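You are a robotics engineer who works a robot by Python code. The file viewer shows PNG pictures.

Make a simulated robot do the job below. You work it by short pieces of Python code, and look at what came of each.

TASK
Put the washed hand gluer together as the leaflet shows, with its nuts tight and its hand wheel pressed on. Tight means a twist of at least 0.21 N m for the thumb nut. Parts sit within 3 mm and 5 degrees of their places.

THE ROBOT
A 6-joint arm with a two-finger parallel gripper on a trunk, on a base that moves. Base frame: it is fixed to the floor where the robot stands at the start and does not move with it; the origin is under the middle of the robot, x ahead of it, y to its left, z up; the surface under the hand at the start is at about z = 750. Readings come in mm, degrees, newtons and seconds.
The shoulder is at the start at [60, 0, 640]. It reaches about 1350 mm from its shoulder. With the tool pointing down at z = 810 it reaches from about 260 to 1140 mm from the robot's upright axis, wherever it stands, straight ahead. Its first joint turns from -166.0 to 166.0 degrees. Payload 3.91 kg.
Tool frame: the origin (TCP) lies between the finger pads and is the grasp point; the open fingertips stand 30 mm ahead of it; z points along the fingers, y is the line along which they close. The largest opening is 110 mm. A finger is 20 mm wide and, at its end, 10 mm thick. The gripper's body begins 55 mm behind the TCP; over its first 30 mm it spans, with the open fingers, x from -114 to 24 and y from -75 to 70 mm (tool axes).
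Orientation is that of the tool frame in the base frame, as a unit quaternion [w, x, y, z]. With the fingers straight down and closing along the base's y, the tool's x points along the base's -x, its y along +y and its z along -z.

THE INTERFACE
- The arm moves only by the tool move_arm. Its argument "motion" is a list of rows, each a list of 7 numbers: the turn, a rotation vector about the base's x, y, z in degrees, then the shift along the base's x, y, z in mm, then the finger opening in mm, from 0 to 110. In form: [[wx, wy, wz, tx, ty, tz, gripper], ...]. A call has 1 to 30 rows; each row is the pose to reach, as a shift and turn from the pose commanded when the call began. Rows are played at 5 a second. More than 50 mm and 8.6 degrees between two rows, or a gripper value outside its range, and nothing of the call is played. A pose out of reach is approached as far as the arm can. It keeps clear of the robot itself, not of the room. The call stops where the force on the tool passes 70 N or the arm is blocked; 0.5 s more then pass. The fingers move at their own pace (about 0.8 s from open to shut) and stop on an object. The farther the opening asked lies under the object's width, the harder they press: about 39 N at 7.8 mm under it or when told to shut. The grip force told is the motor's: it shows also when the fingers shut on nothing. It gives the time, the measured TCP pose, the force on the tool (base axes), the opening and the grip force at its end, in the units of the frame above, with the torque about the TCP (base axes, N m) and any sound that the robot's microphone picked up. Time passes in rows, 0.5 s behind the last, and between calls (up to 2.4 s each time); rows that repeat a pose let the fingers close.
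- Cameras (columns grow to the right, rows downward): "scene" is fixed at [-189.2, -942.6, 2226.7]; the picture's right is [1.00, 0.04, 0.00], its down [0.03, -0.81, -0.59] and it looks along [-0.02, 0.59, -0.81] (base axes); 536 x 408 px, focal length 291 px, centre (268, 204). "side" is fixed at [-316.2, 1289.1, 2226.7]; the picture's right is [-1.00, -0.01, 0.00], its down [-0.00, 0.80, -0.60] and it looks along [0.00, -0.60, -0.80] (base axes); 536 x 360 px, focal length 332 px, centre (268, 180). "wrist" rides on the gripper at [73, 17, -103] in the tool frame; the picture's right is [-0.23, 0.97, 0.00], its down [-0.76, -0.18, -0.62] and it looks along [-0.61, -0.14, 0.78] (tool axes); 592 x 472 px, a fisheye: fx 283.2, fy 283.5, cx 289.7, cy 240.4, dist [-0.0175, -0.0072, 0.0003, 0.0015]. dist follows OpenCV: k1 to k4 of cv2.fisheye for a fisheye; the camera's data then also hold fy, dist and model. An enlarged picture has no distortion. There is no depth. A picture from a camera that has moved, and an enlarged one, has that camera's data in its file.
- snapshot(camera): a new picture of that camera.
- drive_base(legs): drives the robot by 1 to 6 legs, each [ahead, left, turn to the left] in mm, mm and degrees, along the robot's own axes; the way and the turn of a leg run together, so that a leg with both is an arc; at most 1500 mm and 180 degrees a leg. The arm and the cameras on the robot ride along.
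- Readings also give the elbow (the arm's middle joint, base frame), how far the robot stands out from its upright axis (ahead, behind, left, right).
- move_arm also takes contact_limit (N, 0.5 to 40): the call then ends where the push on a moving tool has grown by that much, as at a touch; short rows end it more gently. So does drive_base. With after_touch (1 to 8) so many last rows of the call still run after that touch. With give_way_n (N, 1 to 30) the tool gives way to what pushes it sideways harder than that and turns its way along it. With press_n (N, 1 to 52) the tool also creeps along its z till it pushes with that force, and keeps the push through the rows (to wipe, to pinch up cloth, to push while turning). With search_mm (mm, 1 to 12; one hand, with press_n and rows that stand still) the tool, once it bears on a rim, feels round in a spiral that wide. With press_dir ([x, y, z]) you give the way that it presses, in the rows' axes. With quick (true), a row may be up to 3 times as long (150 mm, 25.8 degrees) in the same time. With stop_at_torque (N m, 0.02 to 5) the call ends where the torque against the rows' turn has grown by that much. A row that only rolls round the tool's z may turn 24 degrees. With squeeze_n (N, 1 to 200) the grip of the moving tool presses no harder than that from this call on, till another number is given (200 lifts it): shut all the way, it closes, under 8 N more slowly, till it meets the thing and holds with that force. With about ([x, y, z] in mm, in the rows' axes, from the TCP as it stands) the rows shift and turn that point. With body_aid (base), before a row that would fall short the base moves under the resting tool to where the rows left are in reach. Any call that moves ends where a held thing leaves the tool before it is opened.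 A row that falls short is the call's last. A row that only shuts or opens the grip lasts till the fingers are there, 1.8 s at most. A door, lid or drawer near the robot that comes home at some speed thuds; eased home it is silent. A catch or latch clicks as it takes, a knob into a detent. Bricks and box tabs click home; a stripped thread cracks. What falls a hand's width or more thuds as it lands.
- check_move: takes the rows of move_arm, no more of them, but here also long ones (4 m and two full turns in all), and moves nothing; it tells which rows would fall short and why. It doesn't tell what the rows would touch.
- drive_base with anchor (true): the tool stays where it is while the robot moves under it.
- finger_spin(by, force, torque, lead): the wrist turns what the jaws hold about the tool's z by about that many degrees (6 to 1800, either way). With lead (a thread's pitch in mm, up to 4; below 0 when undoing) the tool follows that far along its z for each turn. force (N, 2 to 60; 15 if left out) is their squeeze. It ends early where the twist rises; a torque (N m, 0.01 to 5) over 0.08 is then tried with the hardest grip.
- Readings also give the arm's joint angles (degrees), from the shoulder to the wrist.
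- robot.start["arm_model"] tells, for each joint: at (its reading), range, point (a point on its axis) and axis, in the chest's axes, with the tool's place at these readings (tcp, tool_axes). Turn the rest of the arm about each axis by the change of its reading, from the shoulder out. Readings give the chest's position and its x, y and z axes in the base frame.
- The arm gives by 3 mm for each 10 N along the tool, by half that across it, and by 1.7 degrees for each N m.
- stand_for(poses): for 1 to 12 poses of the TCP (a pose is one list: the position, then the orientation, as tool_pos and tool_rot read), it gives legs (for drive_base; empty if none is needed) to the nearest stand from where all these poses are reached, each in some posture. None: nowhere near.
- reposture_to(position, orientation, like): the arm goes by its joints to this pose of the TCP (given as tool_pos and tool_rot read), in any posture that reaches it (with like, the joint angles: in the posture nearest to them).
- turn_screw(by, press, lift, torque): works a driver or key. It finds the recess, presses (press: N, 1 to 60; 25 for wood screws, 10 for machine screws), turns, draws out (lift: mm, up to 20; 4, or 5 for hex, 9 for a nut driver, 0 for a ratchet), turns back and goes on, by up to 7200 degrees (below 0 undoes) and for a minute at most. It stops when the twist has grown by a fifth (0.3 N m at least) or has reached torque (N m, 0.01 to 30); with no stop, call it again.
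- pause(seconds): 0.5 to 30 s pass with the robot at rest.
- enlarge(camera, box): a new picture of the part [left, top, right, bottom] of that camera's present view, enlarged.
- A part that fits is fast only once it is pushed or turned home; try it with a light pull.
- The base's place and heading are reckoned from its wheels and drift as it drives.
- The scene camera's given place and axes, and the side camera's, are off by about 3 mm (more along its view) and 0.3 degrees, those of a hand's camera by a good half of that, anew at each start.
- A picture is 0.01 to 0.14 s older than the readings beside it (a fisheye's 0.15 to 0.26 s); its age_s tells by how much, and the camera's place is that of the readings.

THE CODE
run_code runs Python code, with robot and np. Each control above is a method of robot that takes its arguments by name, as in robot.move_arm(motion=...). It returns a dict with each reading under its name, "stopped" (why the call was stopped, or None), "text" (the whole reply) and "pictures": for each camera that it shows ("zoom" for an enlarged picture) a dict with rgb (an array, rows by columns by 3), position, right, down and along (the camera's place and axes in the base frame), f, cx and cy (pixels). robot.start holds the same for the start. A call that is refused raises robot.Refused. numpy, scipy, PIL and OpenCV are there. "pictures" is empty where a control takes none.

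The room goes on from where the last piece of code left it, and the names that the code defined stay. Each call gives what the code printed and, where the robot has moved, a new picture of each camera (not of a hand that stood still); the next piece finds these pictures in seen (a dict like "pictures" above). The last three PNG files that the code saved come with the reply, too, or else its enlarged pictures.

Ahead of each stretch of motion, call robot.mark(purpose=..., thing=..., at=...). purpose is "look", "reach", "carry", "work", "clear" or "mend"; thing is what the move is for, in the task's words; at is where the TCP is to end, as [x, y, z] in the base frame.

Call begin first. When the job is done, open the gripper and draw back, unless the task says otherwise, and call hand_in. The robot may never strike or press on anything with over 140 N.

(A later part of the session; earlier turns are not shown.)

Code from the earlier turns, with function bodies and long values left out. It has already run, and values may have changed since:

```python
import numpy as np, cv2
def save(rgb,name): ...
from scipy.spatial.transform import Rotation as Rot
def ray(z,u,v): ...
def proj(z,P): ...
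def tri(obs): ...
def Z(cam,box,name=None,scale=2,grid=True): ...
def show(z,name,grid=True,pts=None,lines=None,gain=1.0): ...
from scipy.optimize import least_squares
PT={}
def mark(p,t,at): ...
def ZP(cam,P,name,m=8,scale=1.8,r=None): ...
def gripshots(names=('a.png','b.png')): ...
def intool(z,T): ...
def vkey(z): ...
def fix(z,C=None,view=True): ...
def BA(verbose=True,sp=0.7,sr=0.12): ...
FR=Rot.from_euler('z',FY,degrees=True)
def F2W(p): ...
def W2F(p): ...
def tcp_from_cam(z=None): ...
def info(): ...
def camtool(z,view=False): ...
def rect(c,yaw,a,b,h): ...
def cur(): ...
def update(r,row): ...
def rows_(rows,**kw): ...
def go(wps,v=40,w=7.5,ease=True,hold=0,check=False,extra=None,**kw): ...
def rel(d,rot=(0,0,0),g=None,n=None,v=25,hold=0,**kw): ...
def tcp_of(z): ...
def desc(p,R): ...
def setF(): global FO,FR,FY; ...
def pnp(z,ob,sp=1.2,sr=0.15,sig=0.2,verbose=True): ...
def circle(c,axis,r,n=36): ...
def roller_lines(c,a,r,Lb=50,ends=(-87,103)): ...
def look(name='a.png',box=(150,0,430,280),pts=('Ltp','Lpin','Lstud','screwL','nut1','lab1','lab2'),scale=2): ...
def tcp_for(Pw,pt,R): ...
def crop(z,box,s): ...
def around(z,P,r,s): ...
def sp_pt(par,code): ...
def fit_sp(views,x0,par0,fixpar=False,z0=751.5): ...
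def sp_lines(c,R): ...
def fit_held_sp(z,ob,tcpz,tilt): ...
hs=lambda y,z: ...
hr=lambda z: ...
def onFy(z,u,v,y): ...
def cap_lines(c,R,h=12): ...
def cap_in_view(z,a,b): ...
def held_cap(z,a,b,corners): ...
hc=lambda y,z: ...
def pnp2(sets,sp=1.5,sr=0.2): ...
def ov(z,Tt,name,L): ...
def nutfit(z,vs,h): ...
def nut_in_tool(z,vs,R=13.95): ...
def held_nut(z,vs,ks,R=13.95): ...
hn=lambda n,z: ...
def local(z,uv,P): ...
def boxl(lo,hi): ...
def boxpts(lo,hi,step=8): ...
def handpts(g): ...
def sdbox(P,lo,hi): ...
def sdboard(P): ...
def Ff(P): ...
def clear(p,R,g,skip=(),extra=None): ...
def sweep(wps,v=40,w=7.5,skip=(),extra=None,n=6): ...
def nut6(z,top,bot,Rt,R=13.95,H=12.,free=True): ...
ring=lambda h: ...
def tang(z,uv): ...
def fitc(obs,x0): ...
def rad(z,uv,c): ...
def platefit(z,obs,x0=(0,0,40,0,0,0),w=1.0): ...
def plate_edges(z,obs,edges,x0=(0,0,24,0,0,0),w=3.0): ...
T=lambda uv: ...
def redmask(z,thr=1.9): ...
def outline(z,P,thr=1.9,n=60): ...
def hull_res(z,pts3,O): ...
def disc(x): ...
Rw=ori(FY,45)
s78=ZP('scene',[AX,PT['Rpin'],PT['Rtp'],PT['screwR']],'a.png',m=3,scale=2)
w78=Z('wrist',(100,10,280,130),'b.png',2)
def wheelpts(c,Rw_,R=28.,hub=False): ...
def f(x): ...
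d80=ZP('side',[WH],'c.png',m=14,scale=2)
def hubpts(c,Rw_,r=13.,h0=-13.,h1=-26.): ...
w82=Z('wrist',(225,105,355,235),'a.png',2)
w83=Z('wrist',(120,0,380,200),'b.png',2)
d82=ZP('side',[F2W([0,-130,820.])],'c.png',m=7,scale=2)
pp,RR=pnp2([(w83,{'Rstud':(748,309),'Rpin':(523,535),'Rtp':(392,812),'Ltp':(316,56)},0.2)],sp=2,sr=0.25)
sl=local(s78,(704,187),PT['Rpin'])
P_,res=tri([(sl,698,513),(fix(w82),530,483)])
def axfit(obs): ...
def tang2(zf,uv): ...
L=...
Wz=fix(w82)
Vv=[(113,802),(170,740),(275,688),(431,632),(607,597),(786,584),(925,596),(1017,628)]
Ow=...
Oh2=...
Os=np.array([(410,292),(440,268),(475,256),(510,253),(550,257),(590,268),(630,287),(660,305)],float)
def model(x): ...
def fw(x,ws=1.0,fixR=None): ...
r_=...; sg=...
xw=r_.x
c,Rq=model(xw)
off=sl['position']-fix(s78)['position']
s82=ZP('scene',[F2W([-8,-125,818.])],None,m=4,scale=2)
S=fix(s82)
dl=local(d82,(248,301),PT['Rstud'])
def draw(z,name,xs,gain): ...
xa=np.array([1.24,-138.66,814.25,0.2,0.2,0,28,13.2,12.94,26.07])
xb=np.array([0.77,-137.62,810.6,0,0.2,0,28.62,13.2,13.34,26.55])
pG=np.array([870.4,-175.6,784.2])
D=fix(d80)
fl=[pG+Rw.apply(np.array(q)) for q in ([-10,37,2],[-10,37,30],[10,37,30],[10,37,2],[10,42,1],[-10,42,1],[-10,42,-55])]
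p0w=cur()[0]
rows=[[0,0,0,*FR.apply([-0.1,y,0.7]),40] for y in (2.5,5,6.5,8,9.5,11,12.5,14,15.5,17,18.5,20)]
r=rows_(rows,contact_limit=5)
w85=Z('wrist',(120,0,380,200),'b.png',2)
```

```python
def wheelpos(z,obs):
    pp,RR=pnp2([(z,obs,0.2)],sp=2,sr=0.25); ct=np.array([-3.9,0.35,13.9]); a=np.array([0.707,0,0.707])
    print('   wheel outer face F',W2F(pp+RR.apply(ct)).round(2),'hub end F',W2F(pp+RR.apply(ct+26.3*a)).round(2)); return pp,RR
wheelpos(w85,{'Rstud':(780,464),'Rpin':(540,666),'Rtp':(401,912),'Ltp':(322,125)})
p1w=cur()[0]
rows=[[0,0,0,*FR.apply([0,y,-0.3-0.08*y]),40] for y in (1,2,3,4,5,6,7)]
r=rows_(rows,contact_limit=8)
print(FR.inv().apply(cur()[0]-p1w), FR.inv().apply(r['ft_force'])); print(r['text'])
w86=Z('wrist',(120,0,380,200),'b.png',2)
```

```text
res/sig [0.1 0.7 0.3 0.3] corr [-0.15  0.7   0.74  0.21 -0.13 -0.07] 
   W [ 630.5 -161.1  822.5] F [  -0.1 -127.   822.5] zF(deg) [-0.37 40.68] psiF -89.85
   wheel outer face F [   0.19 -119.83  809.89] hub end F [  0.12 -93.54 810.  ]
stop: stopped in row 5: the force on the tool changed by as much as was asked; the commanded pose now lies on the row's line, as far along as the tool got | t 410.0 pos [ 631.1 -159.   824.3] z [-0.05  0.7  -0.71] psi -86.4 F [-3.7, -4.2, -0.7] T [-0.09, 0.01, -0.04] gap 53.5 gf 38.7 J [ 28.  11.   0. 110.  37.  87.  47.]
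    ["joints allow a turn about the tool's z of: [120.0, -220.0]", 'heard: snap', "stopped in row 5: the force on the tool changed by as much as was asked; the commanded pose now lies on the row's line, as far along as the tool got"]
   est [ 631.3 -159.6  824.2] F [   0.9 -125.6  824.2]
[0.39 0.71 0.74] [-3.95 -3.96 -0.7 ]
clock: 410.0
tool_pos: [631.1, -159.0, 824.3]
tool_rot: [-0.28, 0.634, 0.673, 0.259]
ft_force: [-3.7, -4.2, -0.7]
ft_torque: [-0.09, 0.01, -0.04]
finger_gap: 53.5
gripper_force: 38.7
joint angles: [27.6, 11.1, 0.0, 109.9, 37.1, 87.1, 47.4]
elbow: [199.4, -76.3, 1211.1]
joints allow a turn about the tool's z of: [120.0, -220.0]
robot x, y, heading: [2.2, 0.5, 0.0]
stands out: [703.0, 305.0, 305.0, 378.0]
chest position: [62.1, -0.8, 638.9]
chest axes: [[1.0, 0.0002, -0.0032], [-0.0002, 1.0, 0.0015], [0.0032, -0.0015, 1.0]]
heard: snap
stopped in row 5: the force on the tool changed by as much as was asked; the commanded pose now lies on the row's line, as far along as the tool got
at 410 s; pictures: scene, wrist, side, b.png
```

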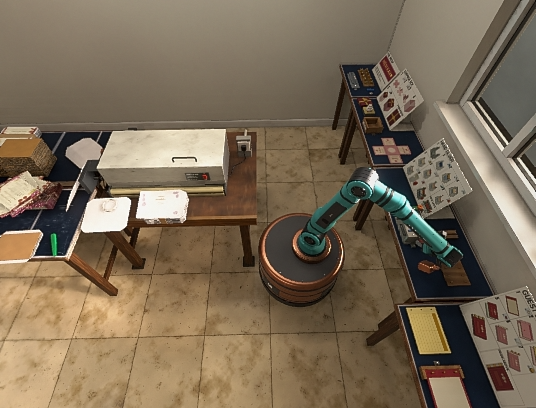

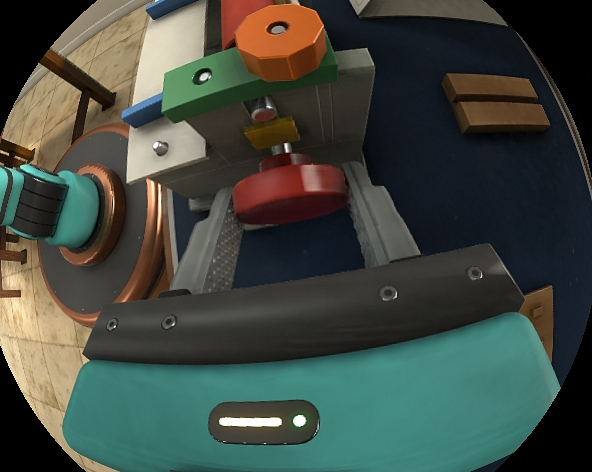

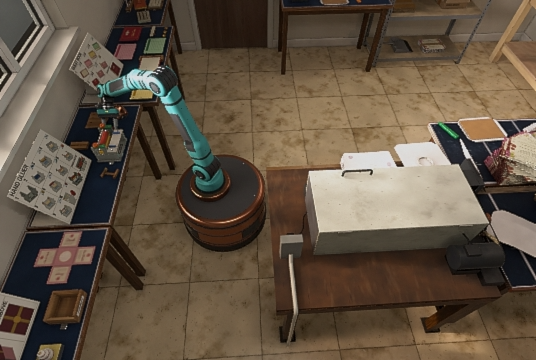

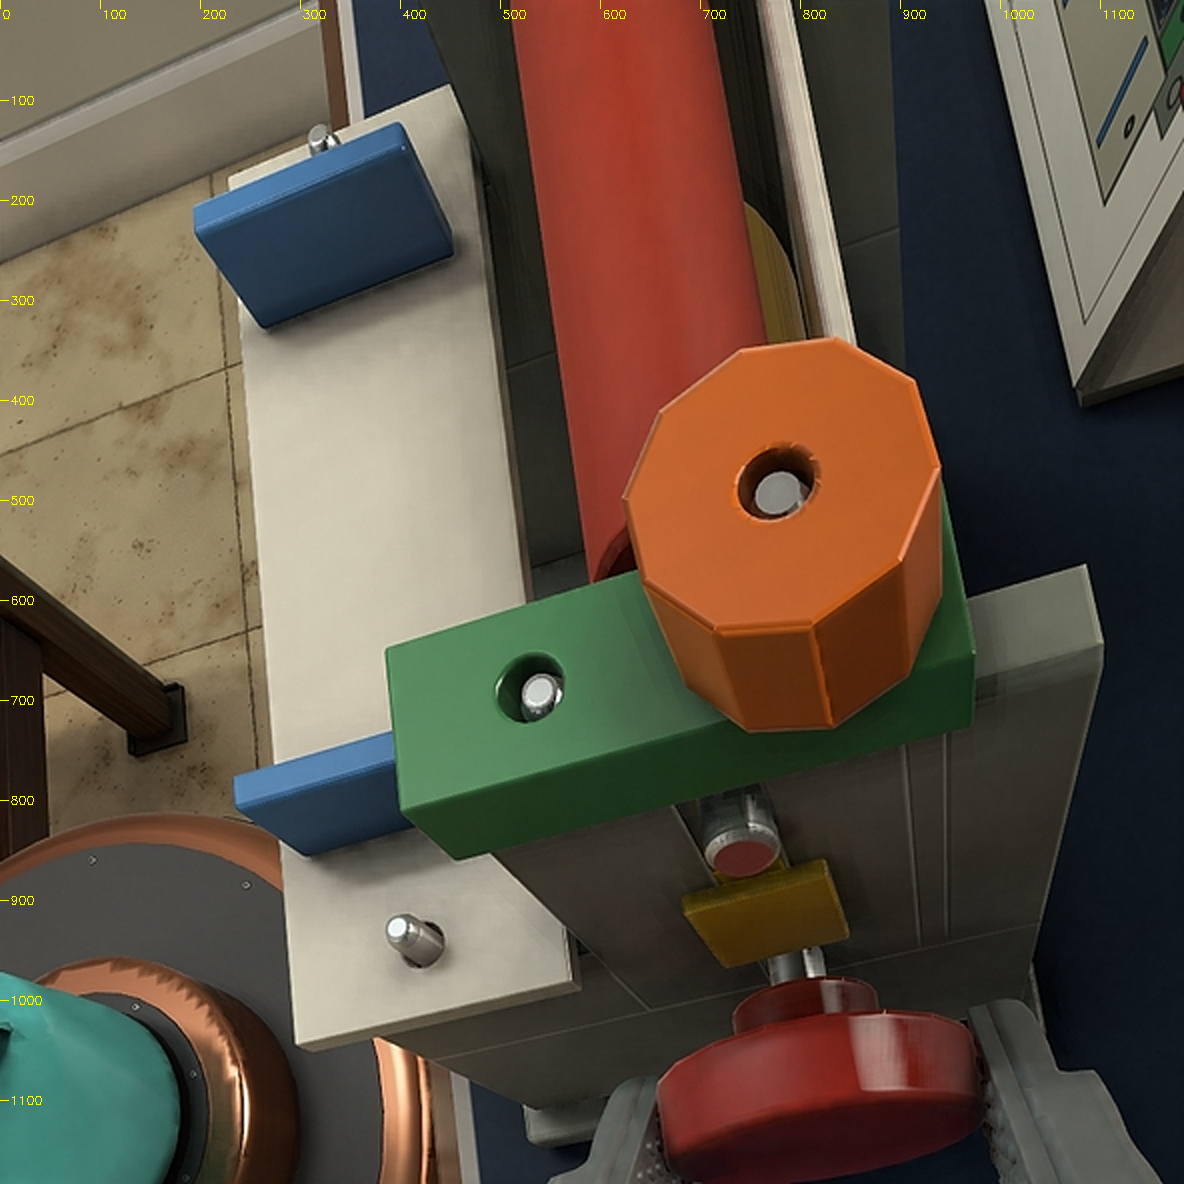

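```python
wheelpos(w86,{'Rstud':(778,493),'Rpin':(540,691),'Rtp':(399,928),'Ltp':(318,134)})
d86=ZP('side',[F2W([0,76,811.])],'a.png',m=5,scale=2)
p2w=cur()[0]
rows=[[0,0,0,*FR.apply([-0.4,-y,0]),40] for y in (1,2,3,4,5,6,7)]
r=rows_(rows,contact_limit=10)
print(FR.inv().apply(cur()[0]-p2w), FR.inv().apply(r['ft_force']))
w87=Z('wrist',(120,0,380,200),'b.png',2)
d87=ZP('side',[F2W([0,76,811.])],'c.png',m=5,scale=2)
```

```text
res/sig [0.2 0.5 0.6 0.2] corr [-0.56 -1.04  1.62  0.16 -0.   -0.05] 
   W [ 630.9 -158.6  822.8] F [   0.5 -124.5  822.8] zF(deg) [-0.34 40.54] psiF -89.88
   wheel outer face F [   0.75 -117.47  810.17] hub end F [  0.7  -91.17 810.18]
stop: None | t 411.7 pos [ 632.2 -165.6  823.5] z [-0.05  0.71 -0.71] psi -86.4 F [0.9, -0.6, 0.0] T [0.01, 0.01, 0.05] gap 53.5 gf 38.7 J [ 28.  11.   0. 110.  37.  88.  47.]
    ["joints allow a turn about the tool's z of: [120.0, -220.0]", 'heard: pop']
   meas-est [ 0.6  0.9 -1.1] [ 0.23 -0.13  0.06]
   est [ 631.6 -166.2  823.7] F [   0.8 -132.2  823.7]
[-0.09 -6.58 -0.54] [ 0.86 -0.65  0.  ]
at 412 s; pictures: scene, wrist, side, a.png, b.png, c.png
```

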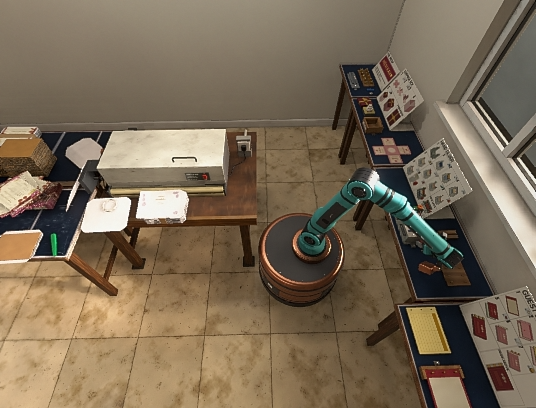

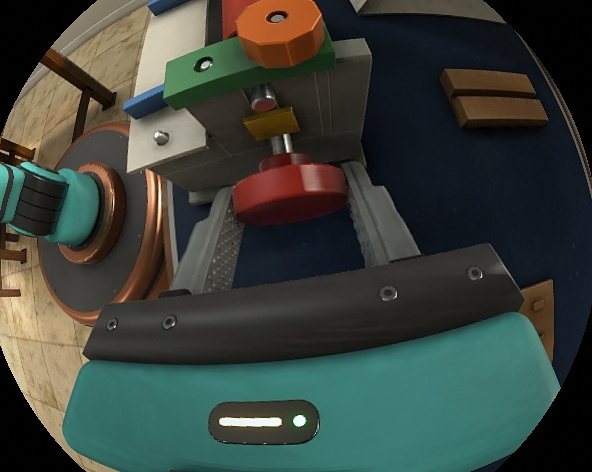

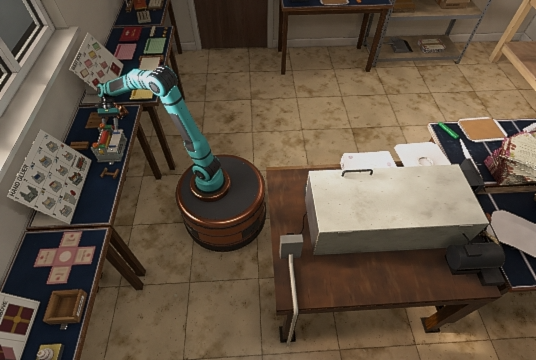

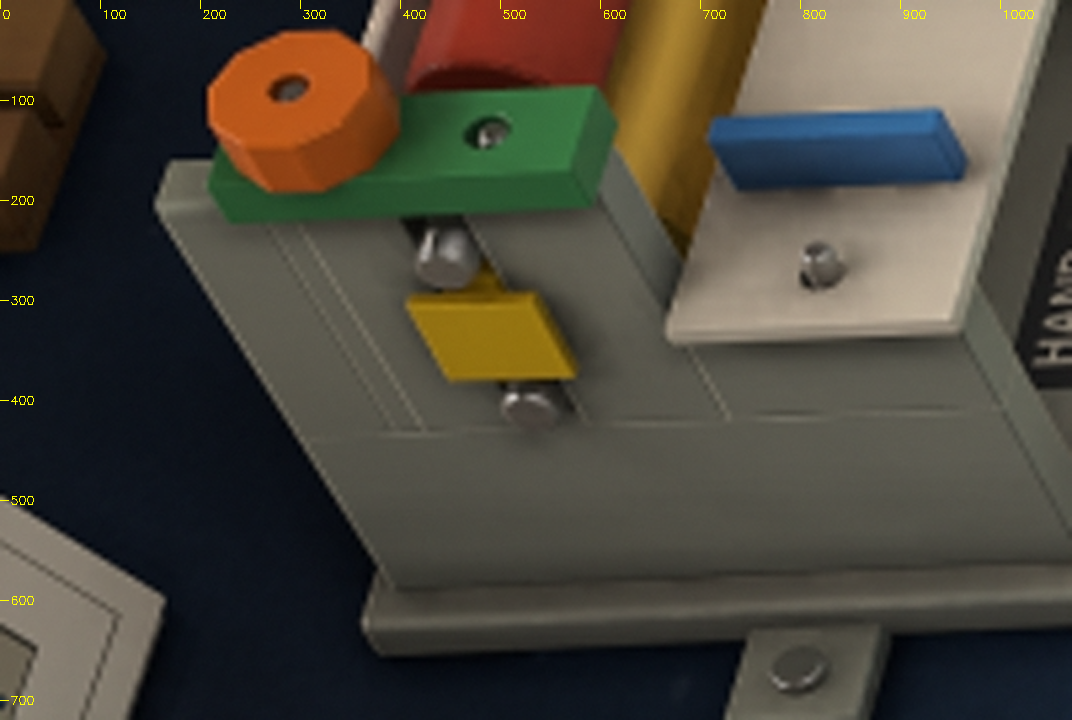

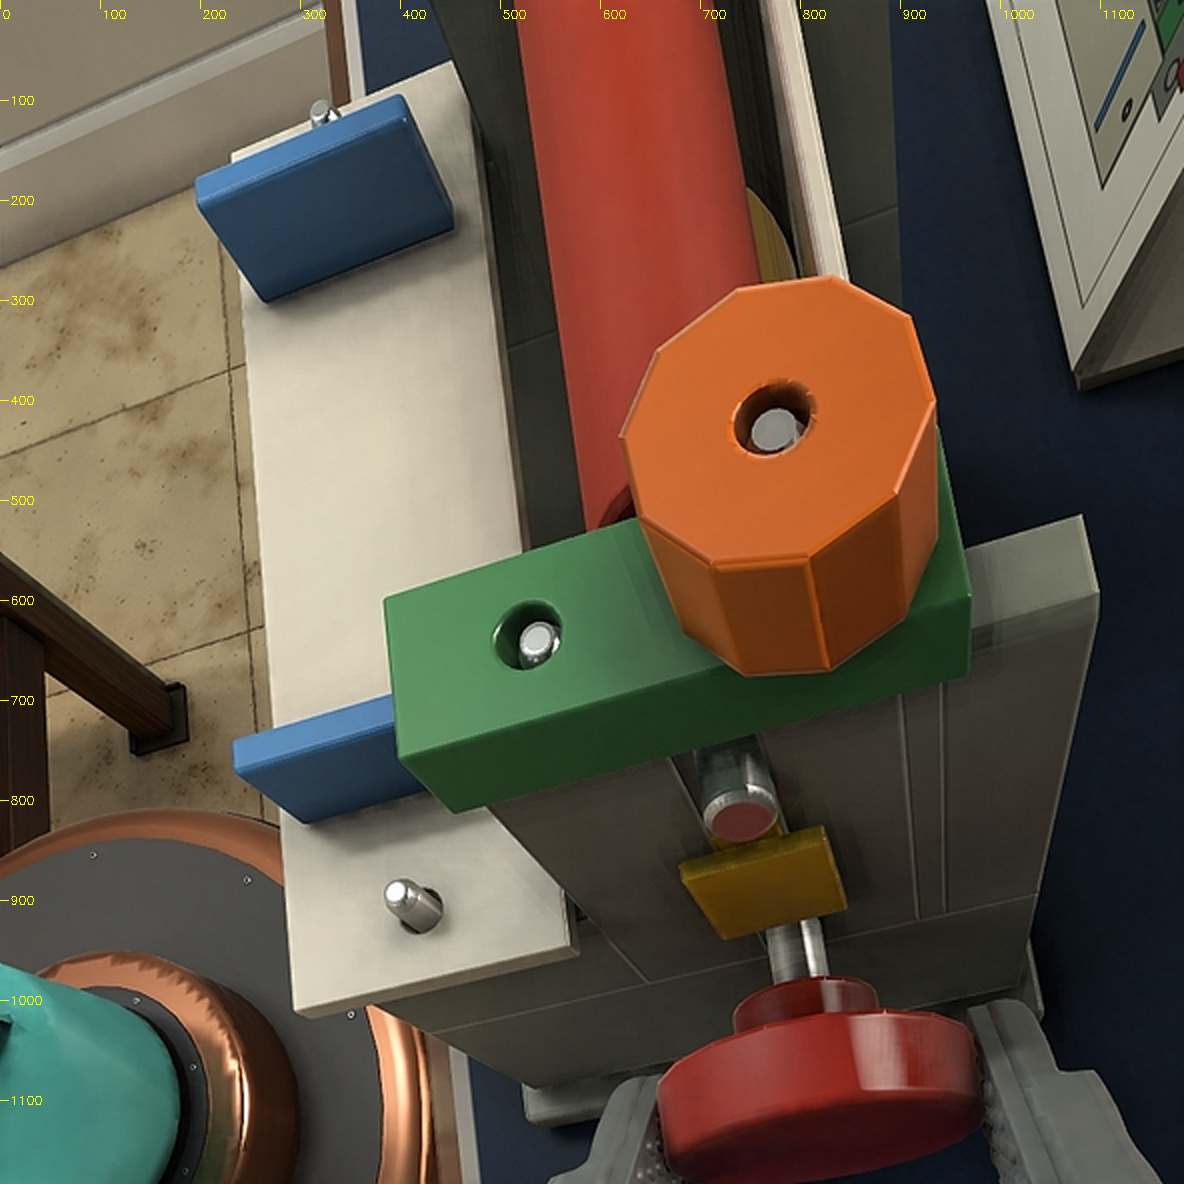

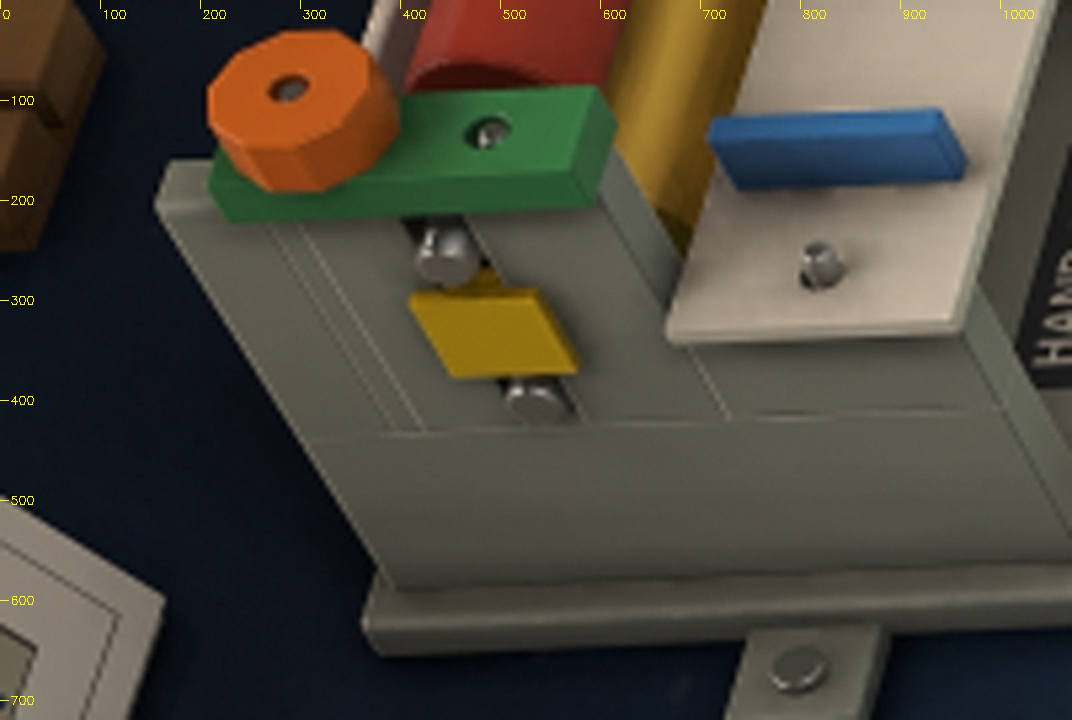

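```python
p3w=cur()[0]
mark('mend','hand wheel',p3w+FR.apply([0,6.5,0]))
rows=[[0,0,0,*FR.apply([-0.2,y,-0.25*max(0,y-6)]),40] for y in (2.5,4.5,6,7,8,9,10,11,12,13,14)]
r=rows_(rows,contact_limit=20)
print(FR.inv().apply(cur()[0]-p3w), FR.inv().apply(r['ft_force']))
w88=Z('wrist',(120,0,380,200),'b.png',2)
d88=ZP('side',[F2W([0,76,811.])],'c.png',m=5,scale=2)
```

```text
stop: stopped in row 11: the force on the tool changed by as much as was asked; the commanded pose now lies on the row's line, as far along as the tool got | t 414.7 pos [ 629.5 -158.4  822.3] z [-0.05  0.7  -0.71] psi -86.2 F [0.0, -6.8, -0.3] T [-0.1, -0.03, 0.02] gap 53.5 gf 38.9 J [ 28.  11.   0. 110.  37.  87.  47.]
    ["joints allow a turn about the tool's z of: [120.0, -220.0]", "stopped in row 11: the force on the tool changed by as much as was asked; the commanded pose now lies on the row's line, as far along as the tool got"]
   est [ 630.  -159.5  822.9] F [  -0.4 -125.4  822.9]
[-1.19  6.79 -0.77] [-0.42 -6.79 -0.3 ]
at 415 s; pictures: scene, wrist, side, b.png, c.png
```

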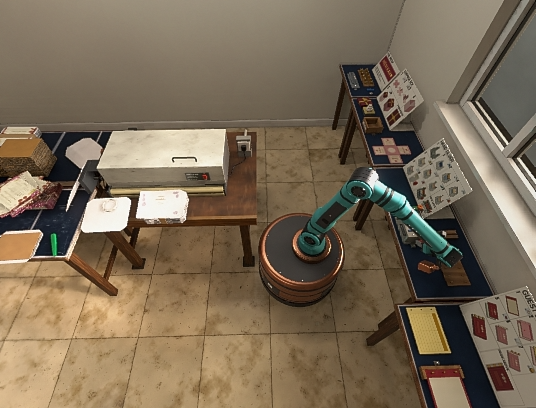

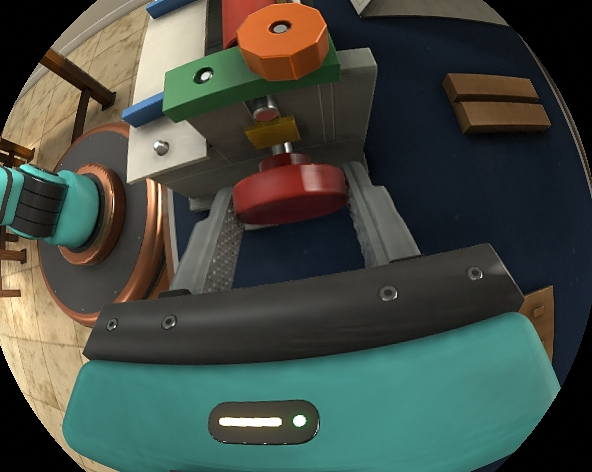

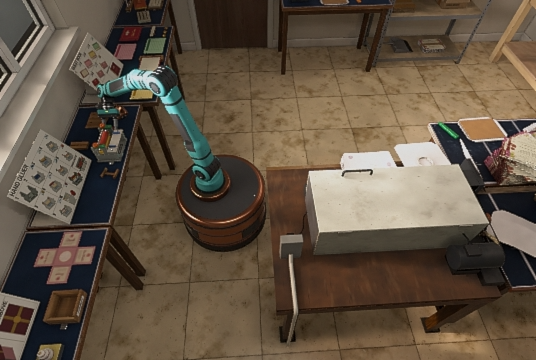

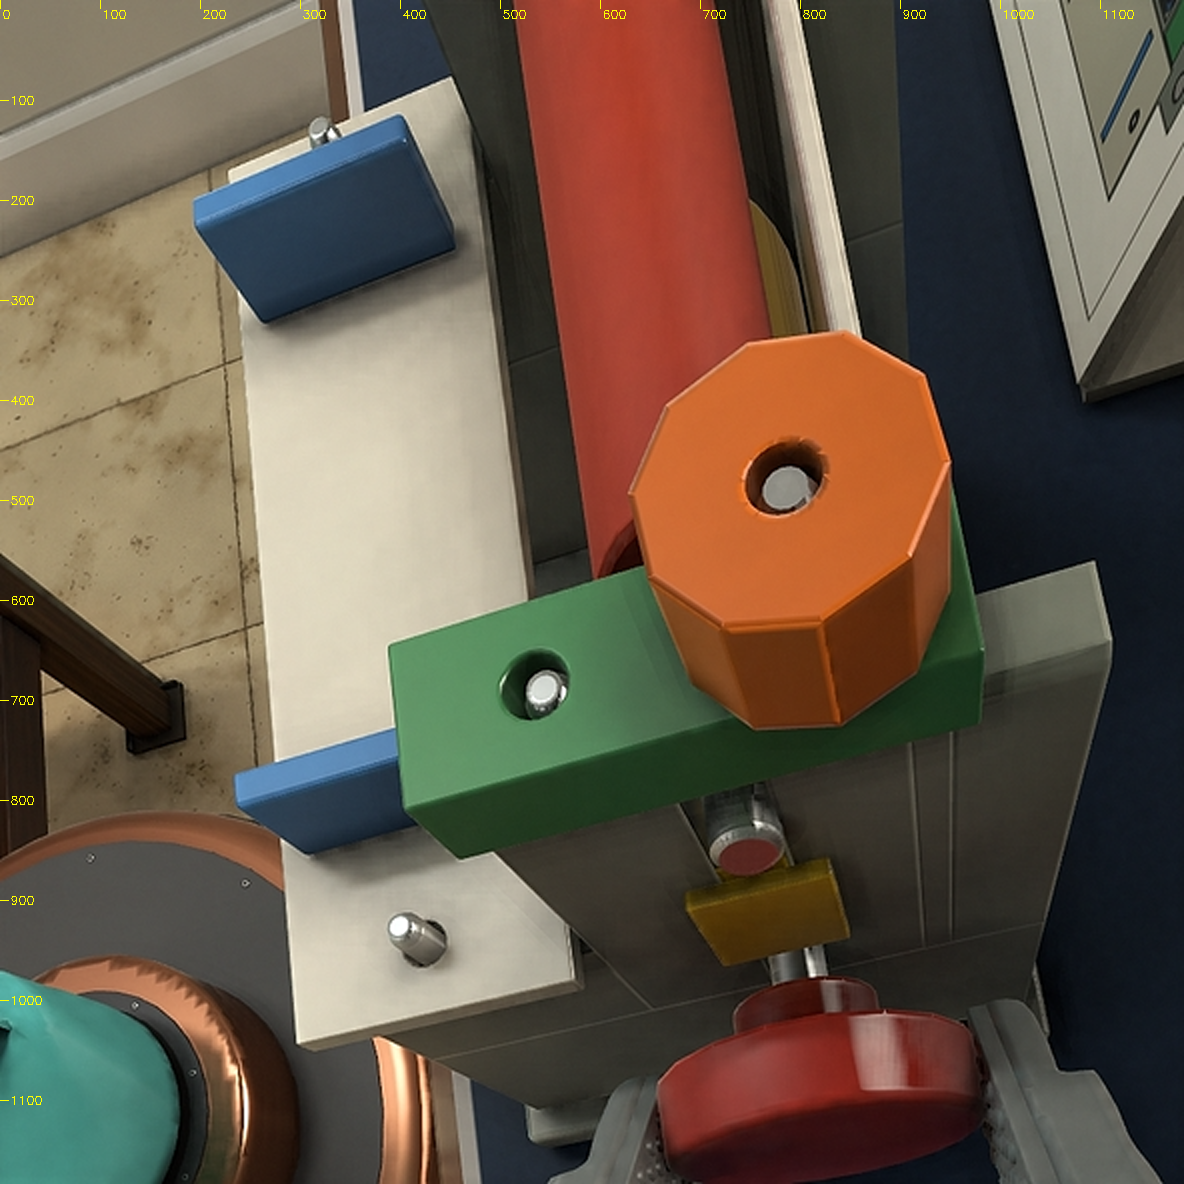

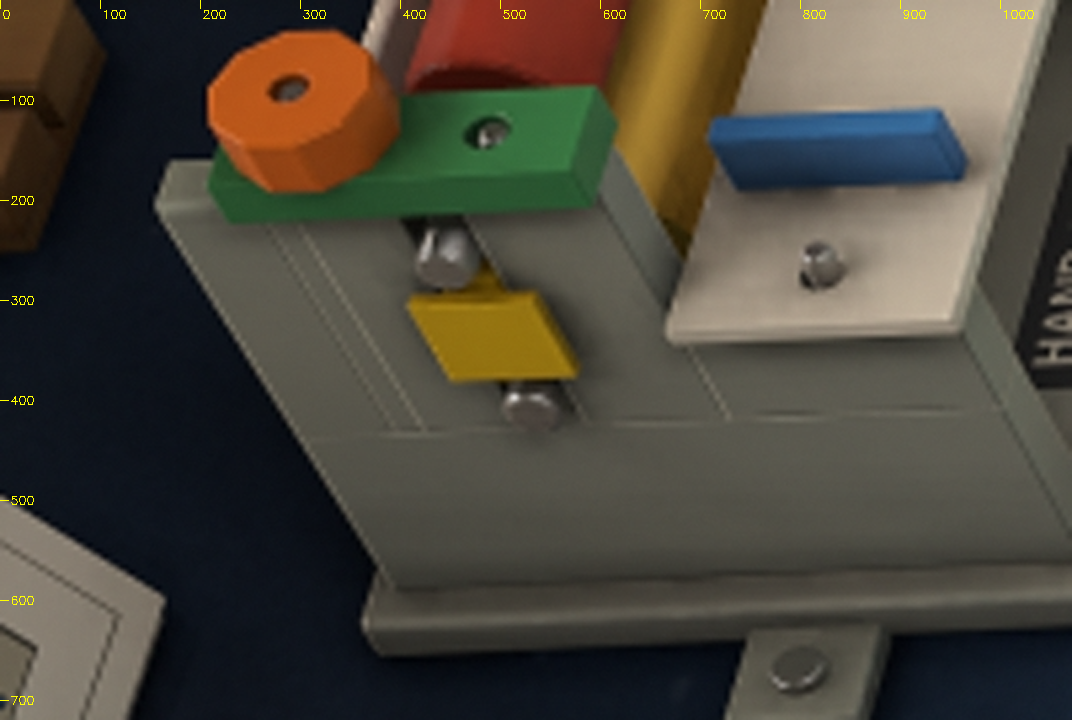

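```python
wheelpos(w88,{'Rstud':(785,488),'Rpin':(543,691),'Rtp':(401,927),'Ltp':(320,127)})
p4w=cur()[0]
rows=[[0,0,0,*FR.apply([0,-y,0]),40] for y in (0.7,1.3,1.3,1.3)]
r=rows_(rows); print(r['text'].split('\n')[4])
w89=Z('wrist',(120,0,380,200),'b.png',2)
d89=ZP('side',[F2W([0,76,811.])],'c.png',m=5,scale=2)
```

```text
res/sig [0.6 0.6 0.1 0.2] corr [-0.02 -2.11  1.5   0.04 -0.1  -0.04] 
   W [ 630.3 -158.2  822.2] F [  -0.  -124.1  822.2] zF(deg) [-0.44 40.49] psiF -89.74
   wheel outer face F [   0.2  -117.04  809.66] hub end F [  0.08 -90.74 809.64]
stop: None | t 415.6 pos [ 629.9 -158.9  822.1] z [-0.05  0.71 -0.71] psi -86.1 F [-1.5, 0.0, 0.3] T [0.0, 0.03, 0.03] gap 53.5 gf 39.2 J [ 28.  11.   0. 110.  37.  87.  47.]
    ['mean force: [-0.62, 0.21, 0.33]', "joints allow a turn about the tool's z of: [120.0, -220.0]"]
   meas-est [ 0.2  1.3 -0.4] [0.24 0.07 0.05]
   est [ 630.2 -160.1  822.7] F [  -0.3 -126.   822.7]
mean force: [-0.62, 0.21, 0.33]
at 416 s; pictures: scene, wrist, side, b.png, c.png
```

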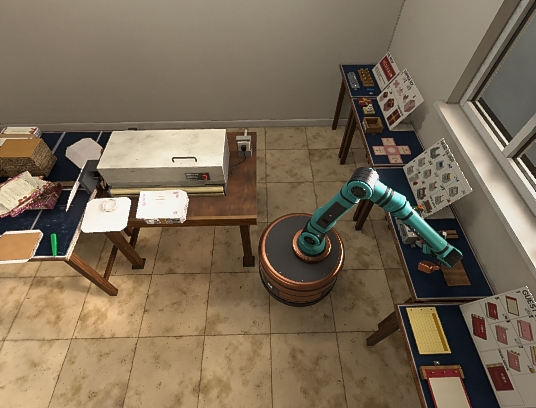

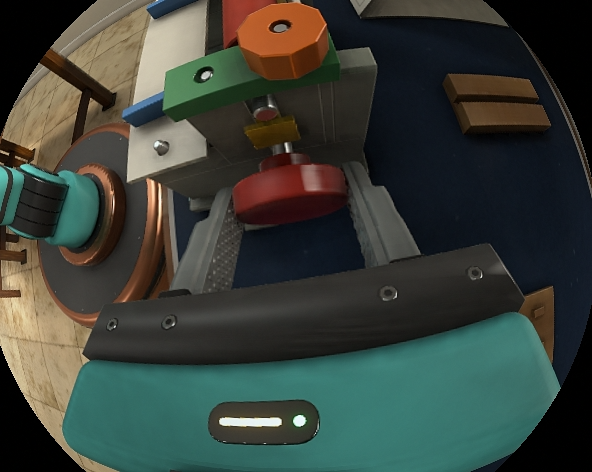

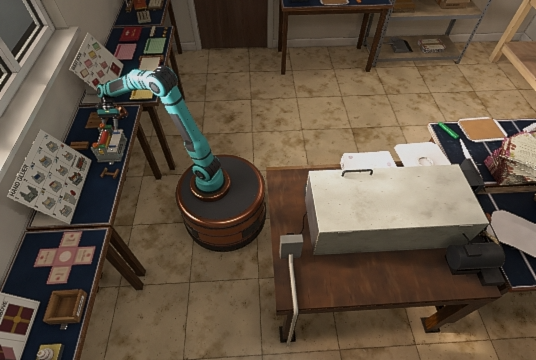

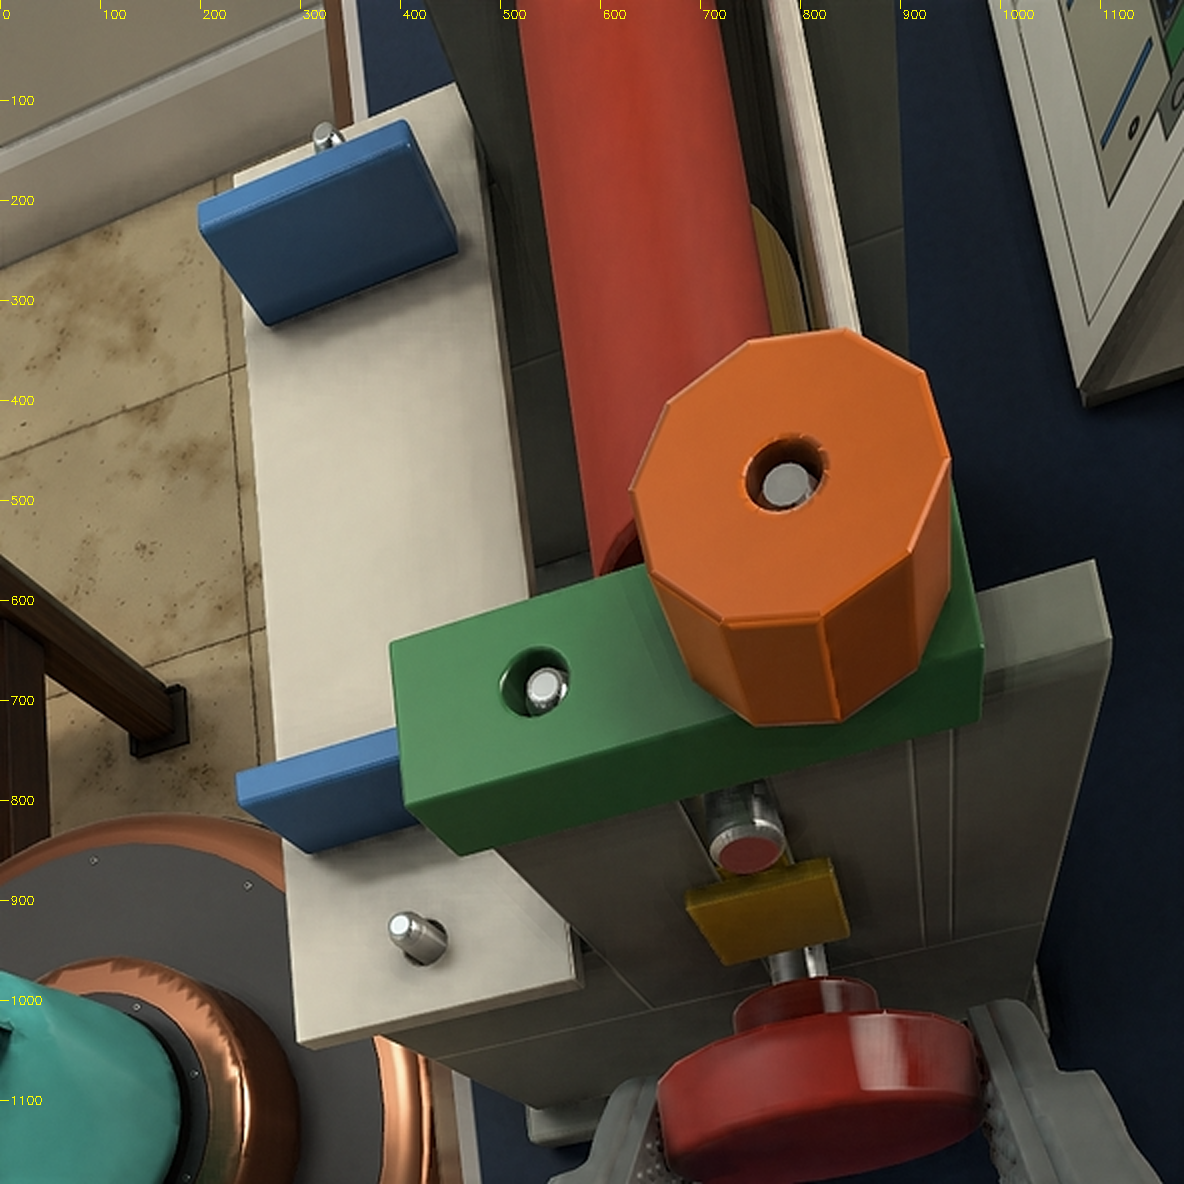

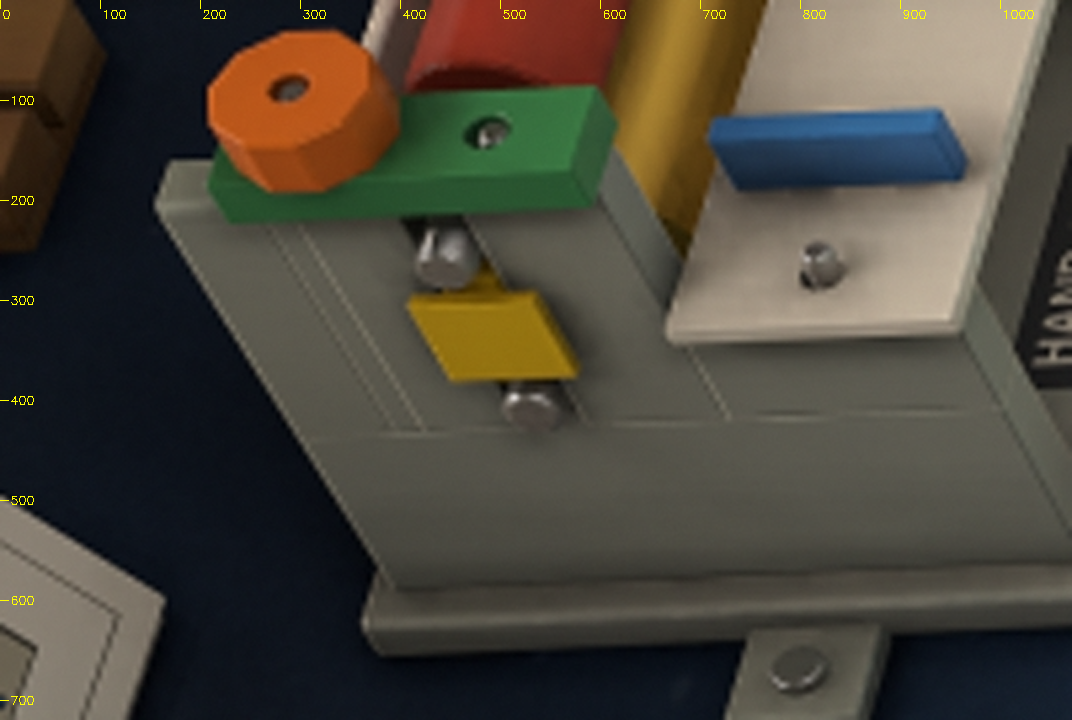

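```python
p5w=cur()[0]
rows=[[0,0,0,*FR.apply([0,-0.2*i,0]),40] for i in range(1,21)]
r=rows_(rows,contact_limit=2.2); print(FR.inv().apply(r['ft_force']))
w90=Z('wrist',(120,0,380,200),'b.png',2)
d90=ZP('side',[F2W([0,76,811.])],'c.png',m=5,scale=2)
```

```text
stop: None | t 420.3 pos [ 631.5 -164.4  823. ] z [-0.05  0.71 -0.71] psi -86.4 F [0.9, 0.3, 0.3] T [0.0, 0.01, -0.01] gap 53.5 gf 39.5 J [ 28.  11.   0. 110.  37.  88.  47.]
    ["joints allow a turn about the tool's z of: [120.0, -220.0]"]
   meas-est [ 0.4 -1.5  0.1] [ 0.12 -0.01 -0.26]
   est [ 630.6 -164.6  822.7] F [  -0.2 -130.5  822.7]
[0.92 0.24 0.3 ]
at 421 s; pictures: scene, wrist, side, b.png, c.png
```

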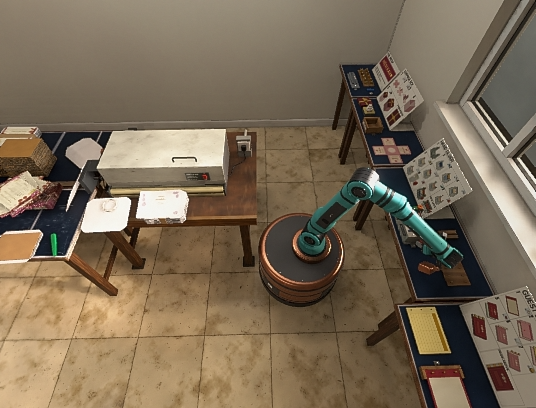

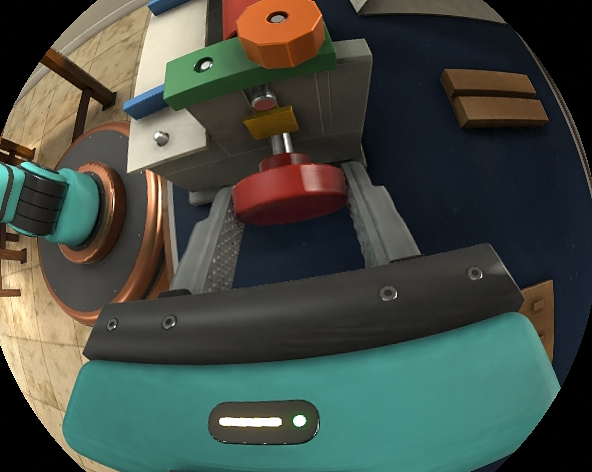

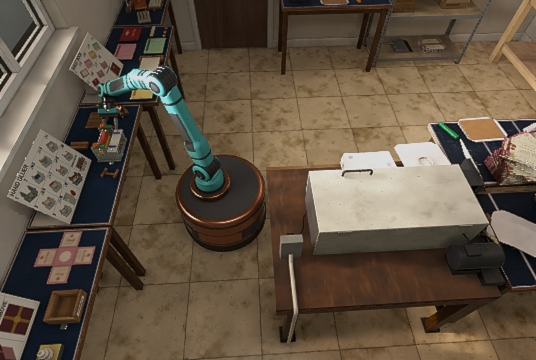

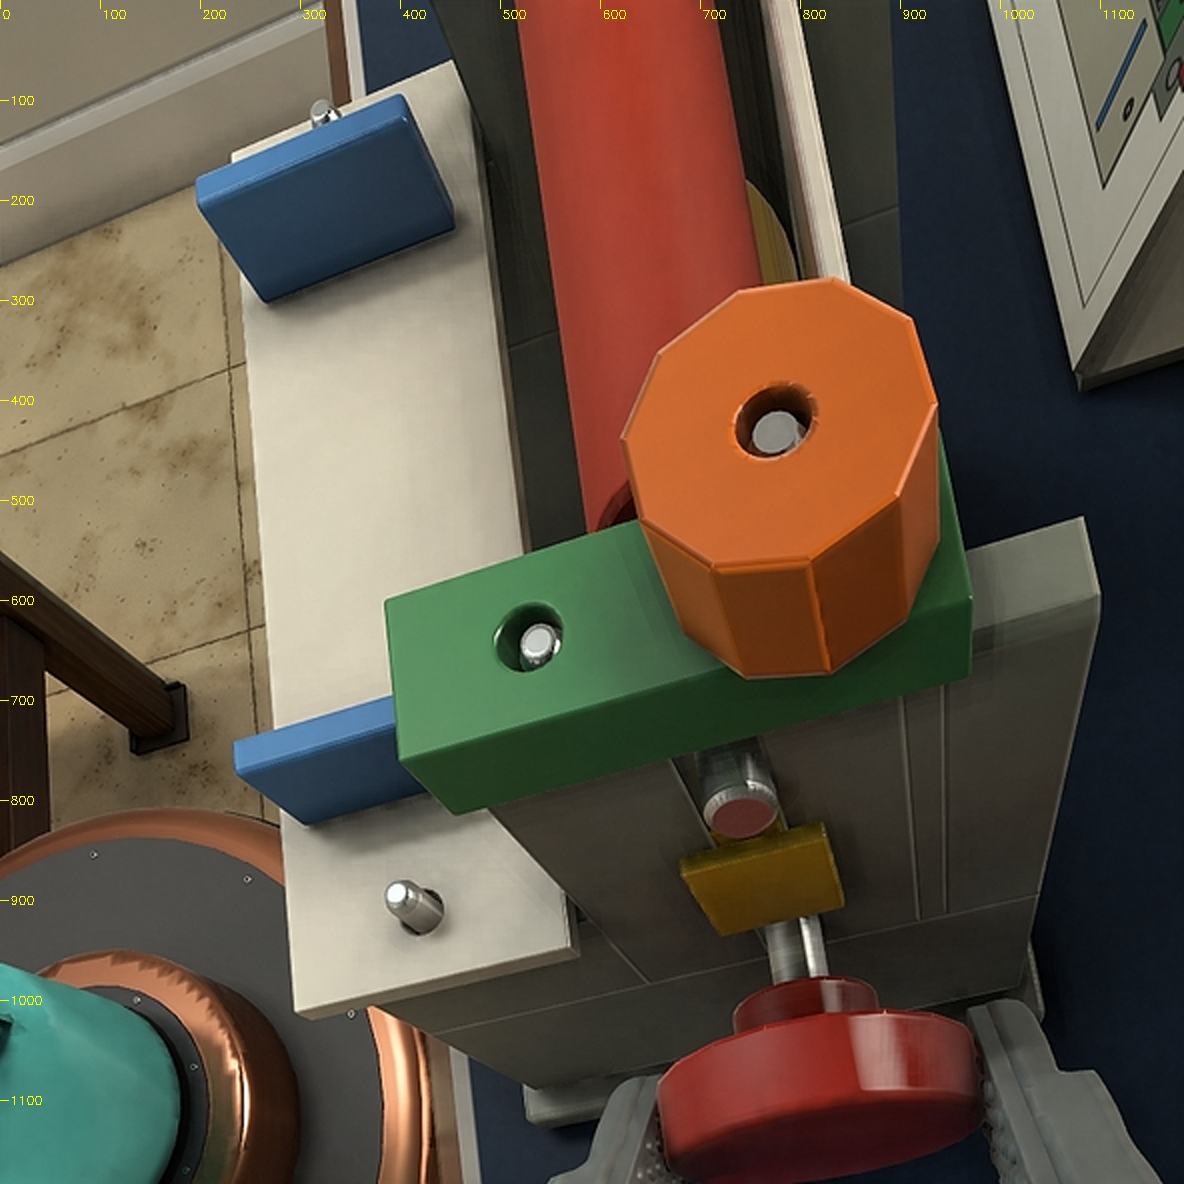

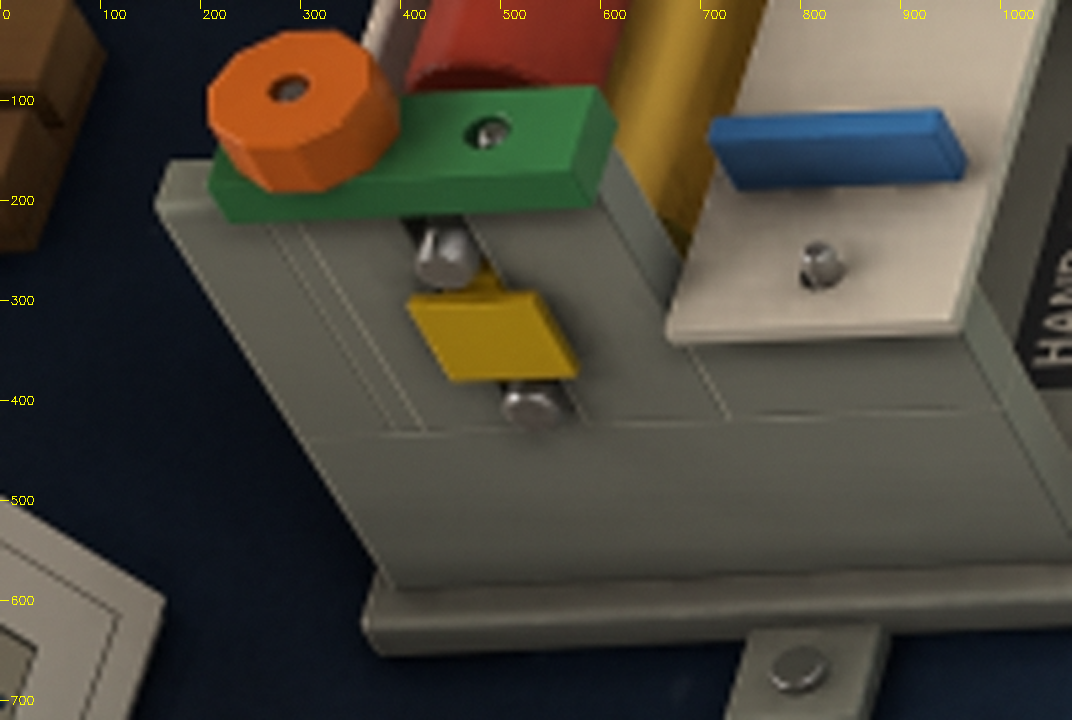

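```python
rows=[[0,0,0,*FR.apply([0.1*k,-y,0.15*k]),40] for k,y in ((0.5,2.5),(1,6),(1.5,9.5),(2,11.5))]
r=rows_(rows); print(FR.inv().apply(r['ft_force']))
w91=Z('wrist',(120,0,380,200),'b.png',2)
w92=Z('wrist',(225,105,355,235),'a.png',2)
```

```text
stop: None | t 421.7 pos [ 630.  -176.1  823.1] z [-0.05  0.71 -0.71] psi -86.4 F [0.1, 0.4, -0.2] T [0.02, 0.0, -0.01] gap 53.5 gf 39.2 J [ 29.  12.   0. 109.  36.  88.  46.]
    ["joints allow a turn about the tool's z of: [120.0, -210.0]"]
   meas-est [-1.  -0.5 -0.2] [ 0.03 -0.04 -0.05]
   est [ 631.2 -176.2  823. ] F [  -0.3 -142.1  823. ]
[ 0.12  0.39 -0.2 ]
at 422 s; pictures: scene, wrist, side, b.png, a.png
```

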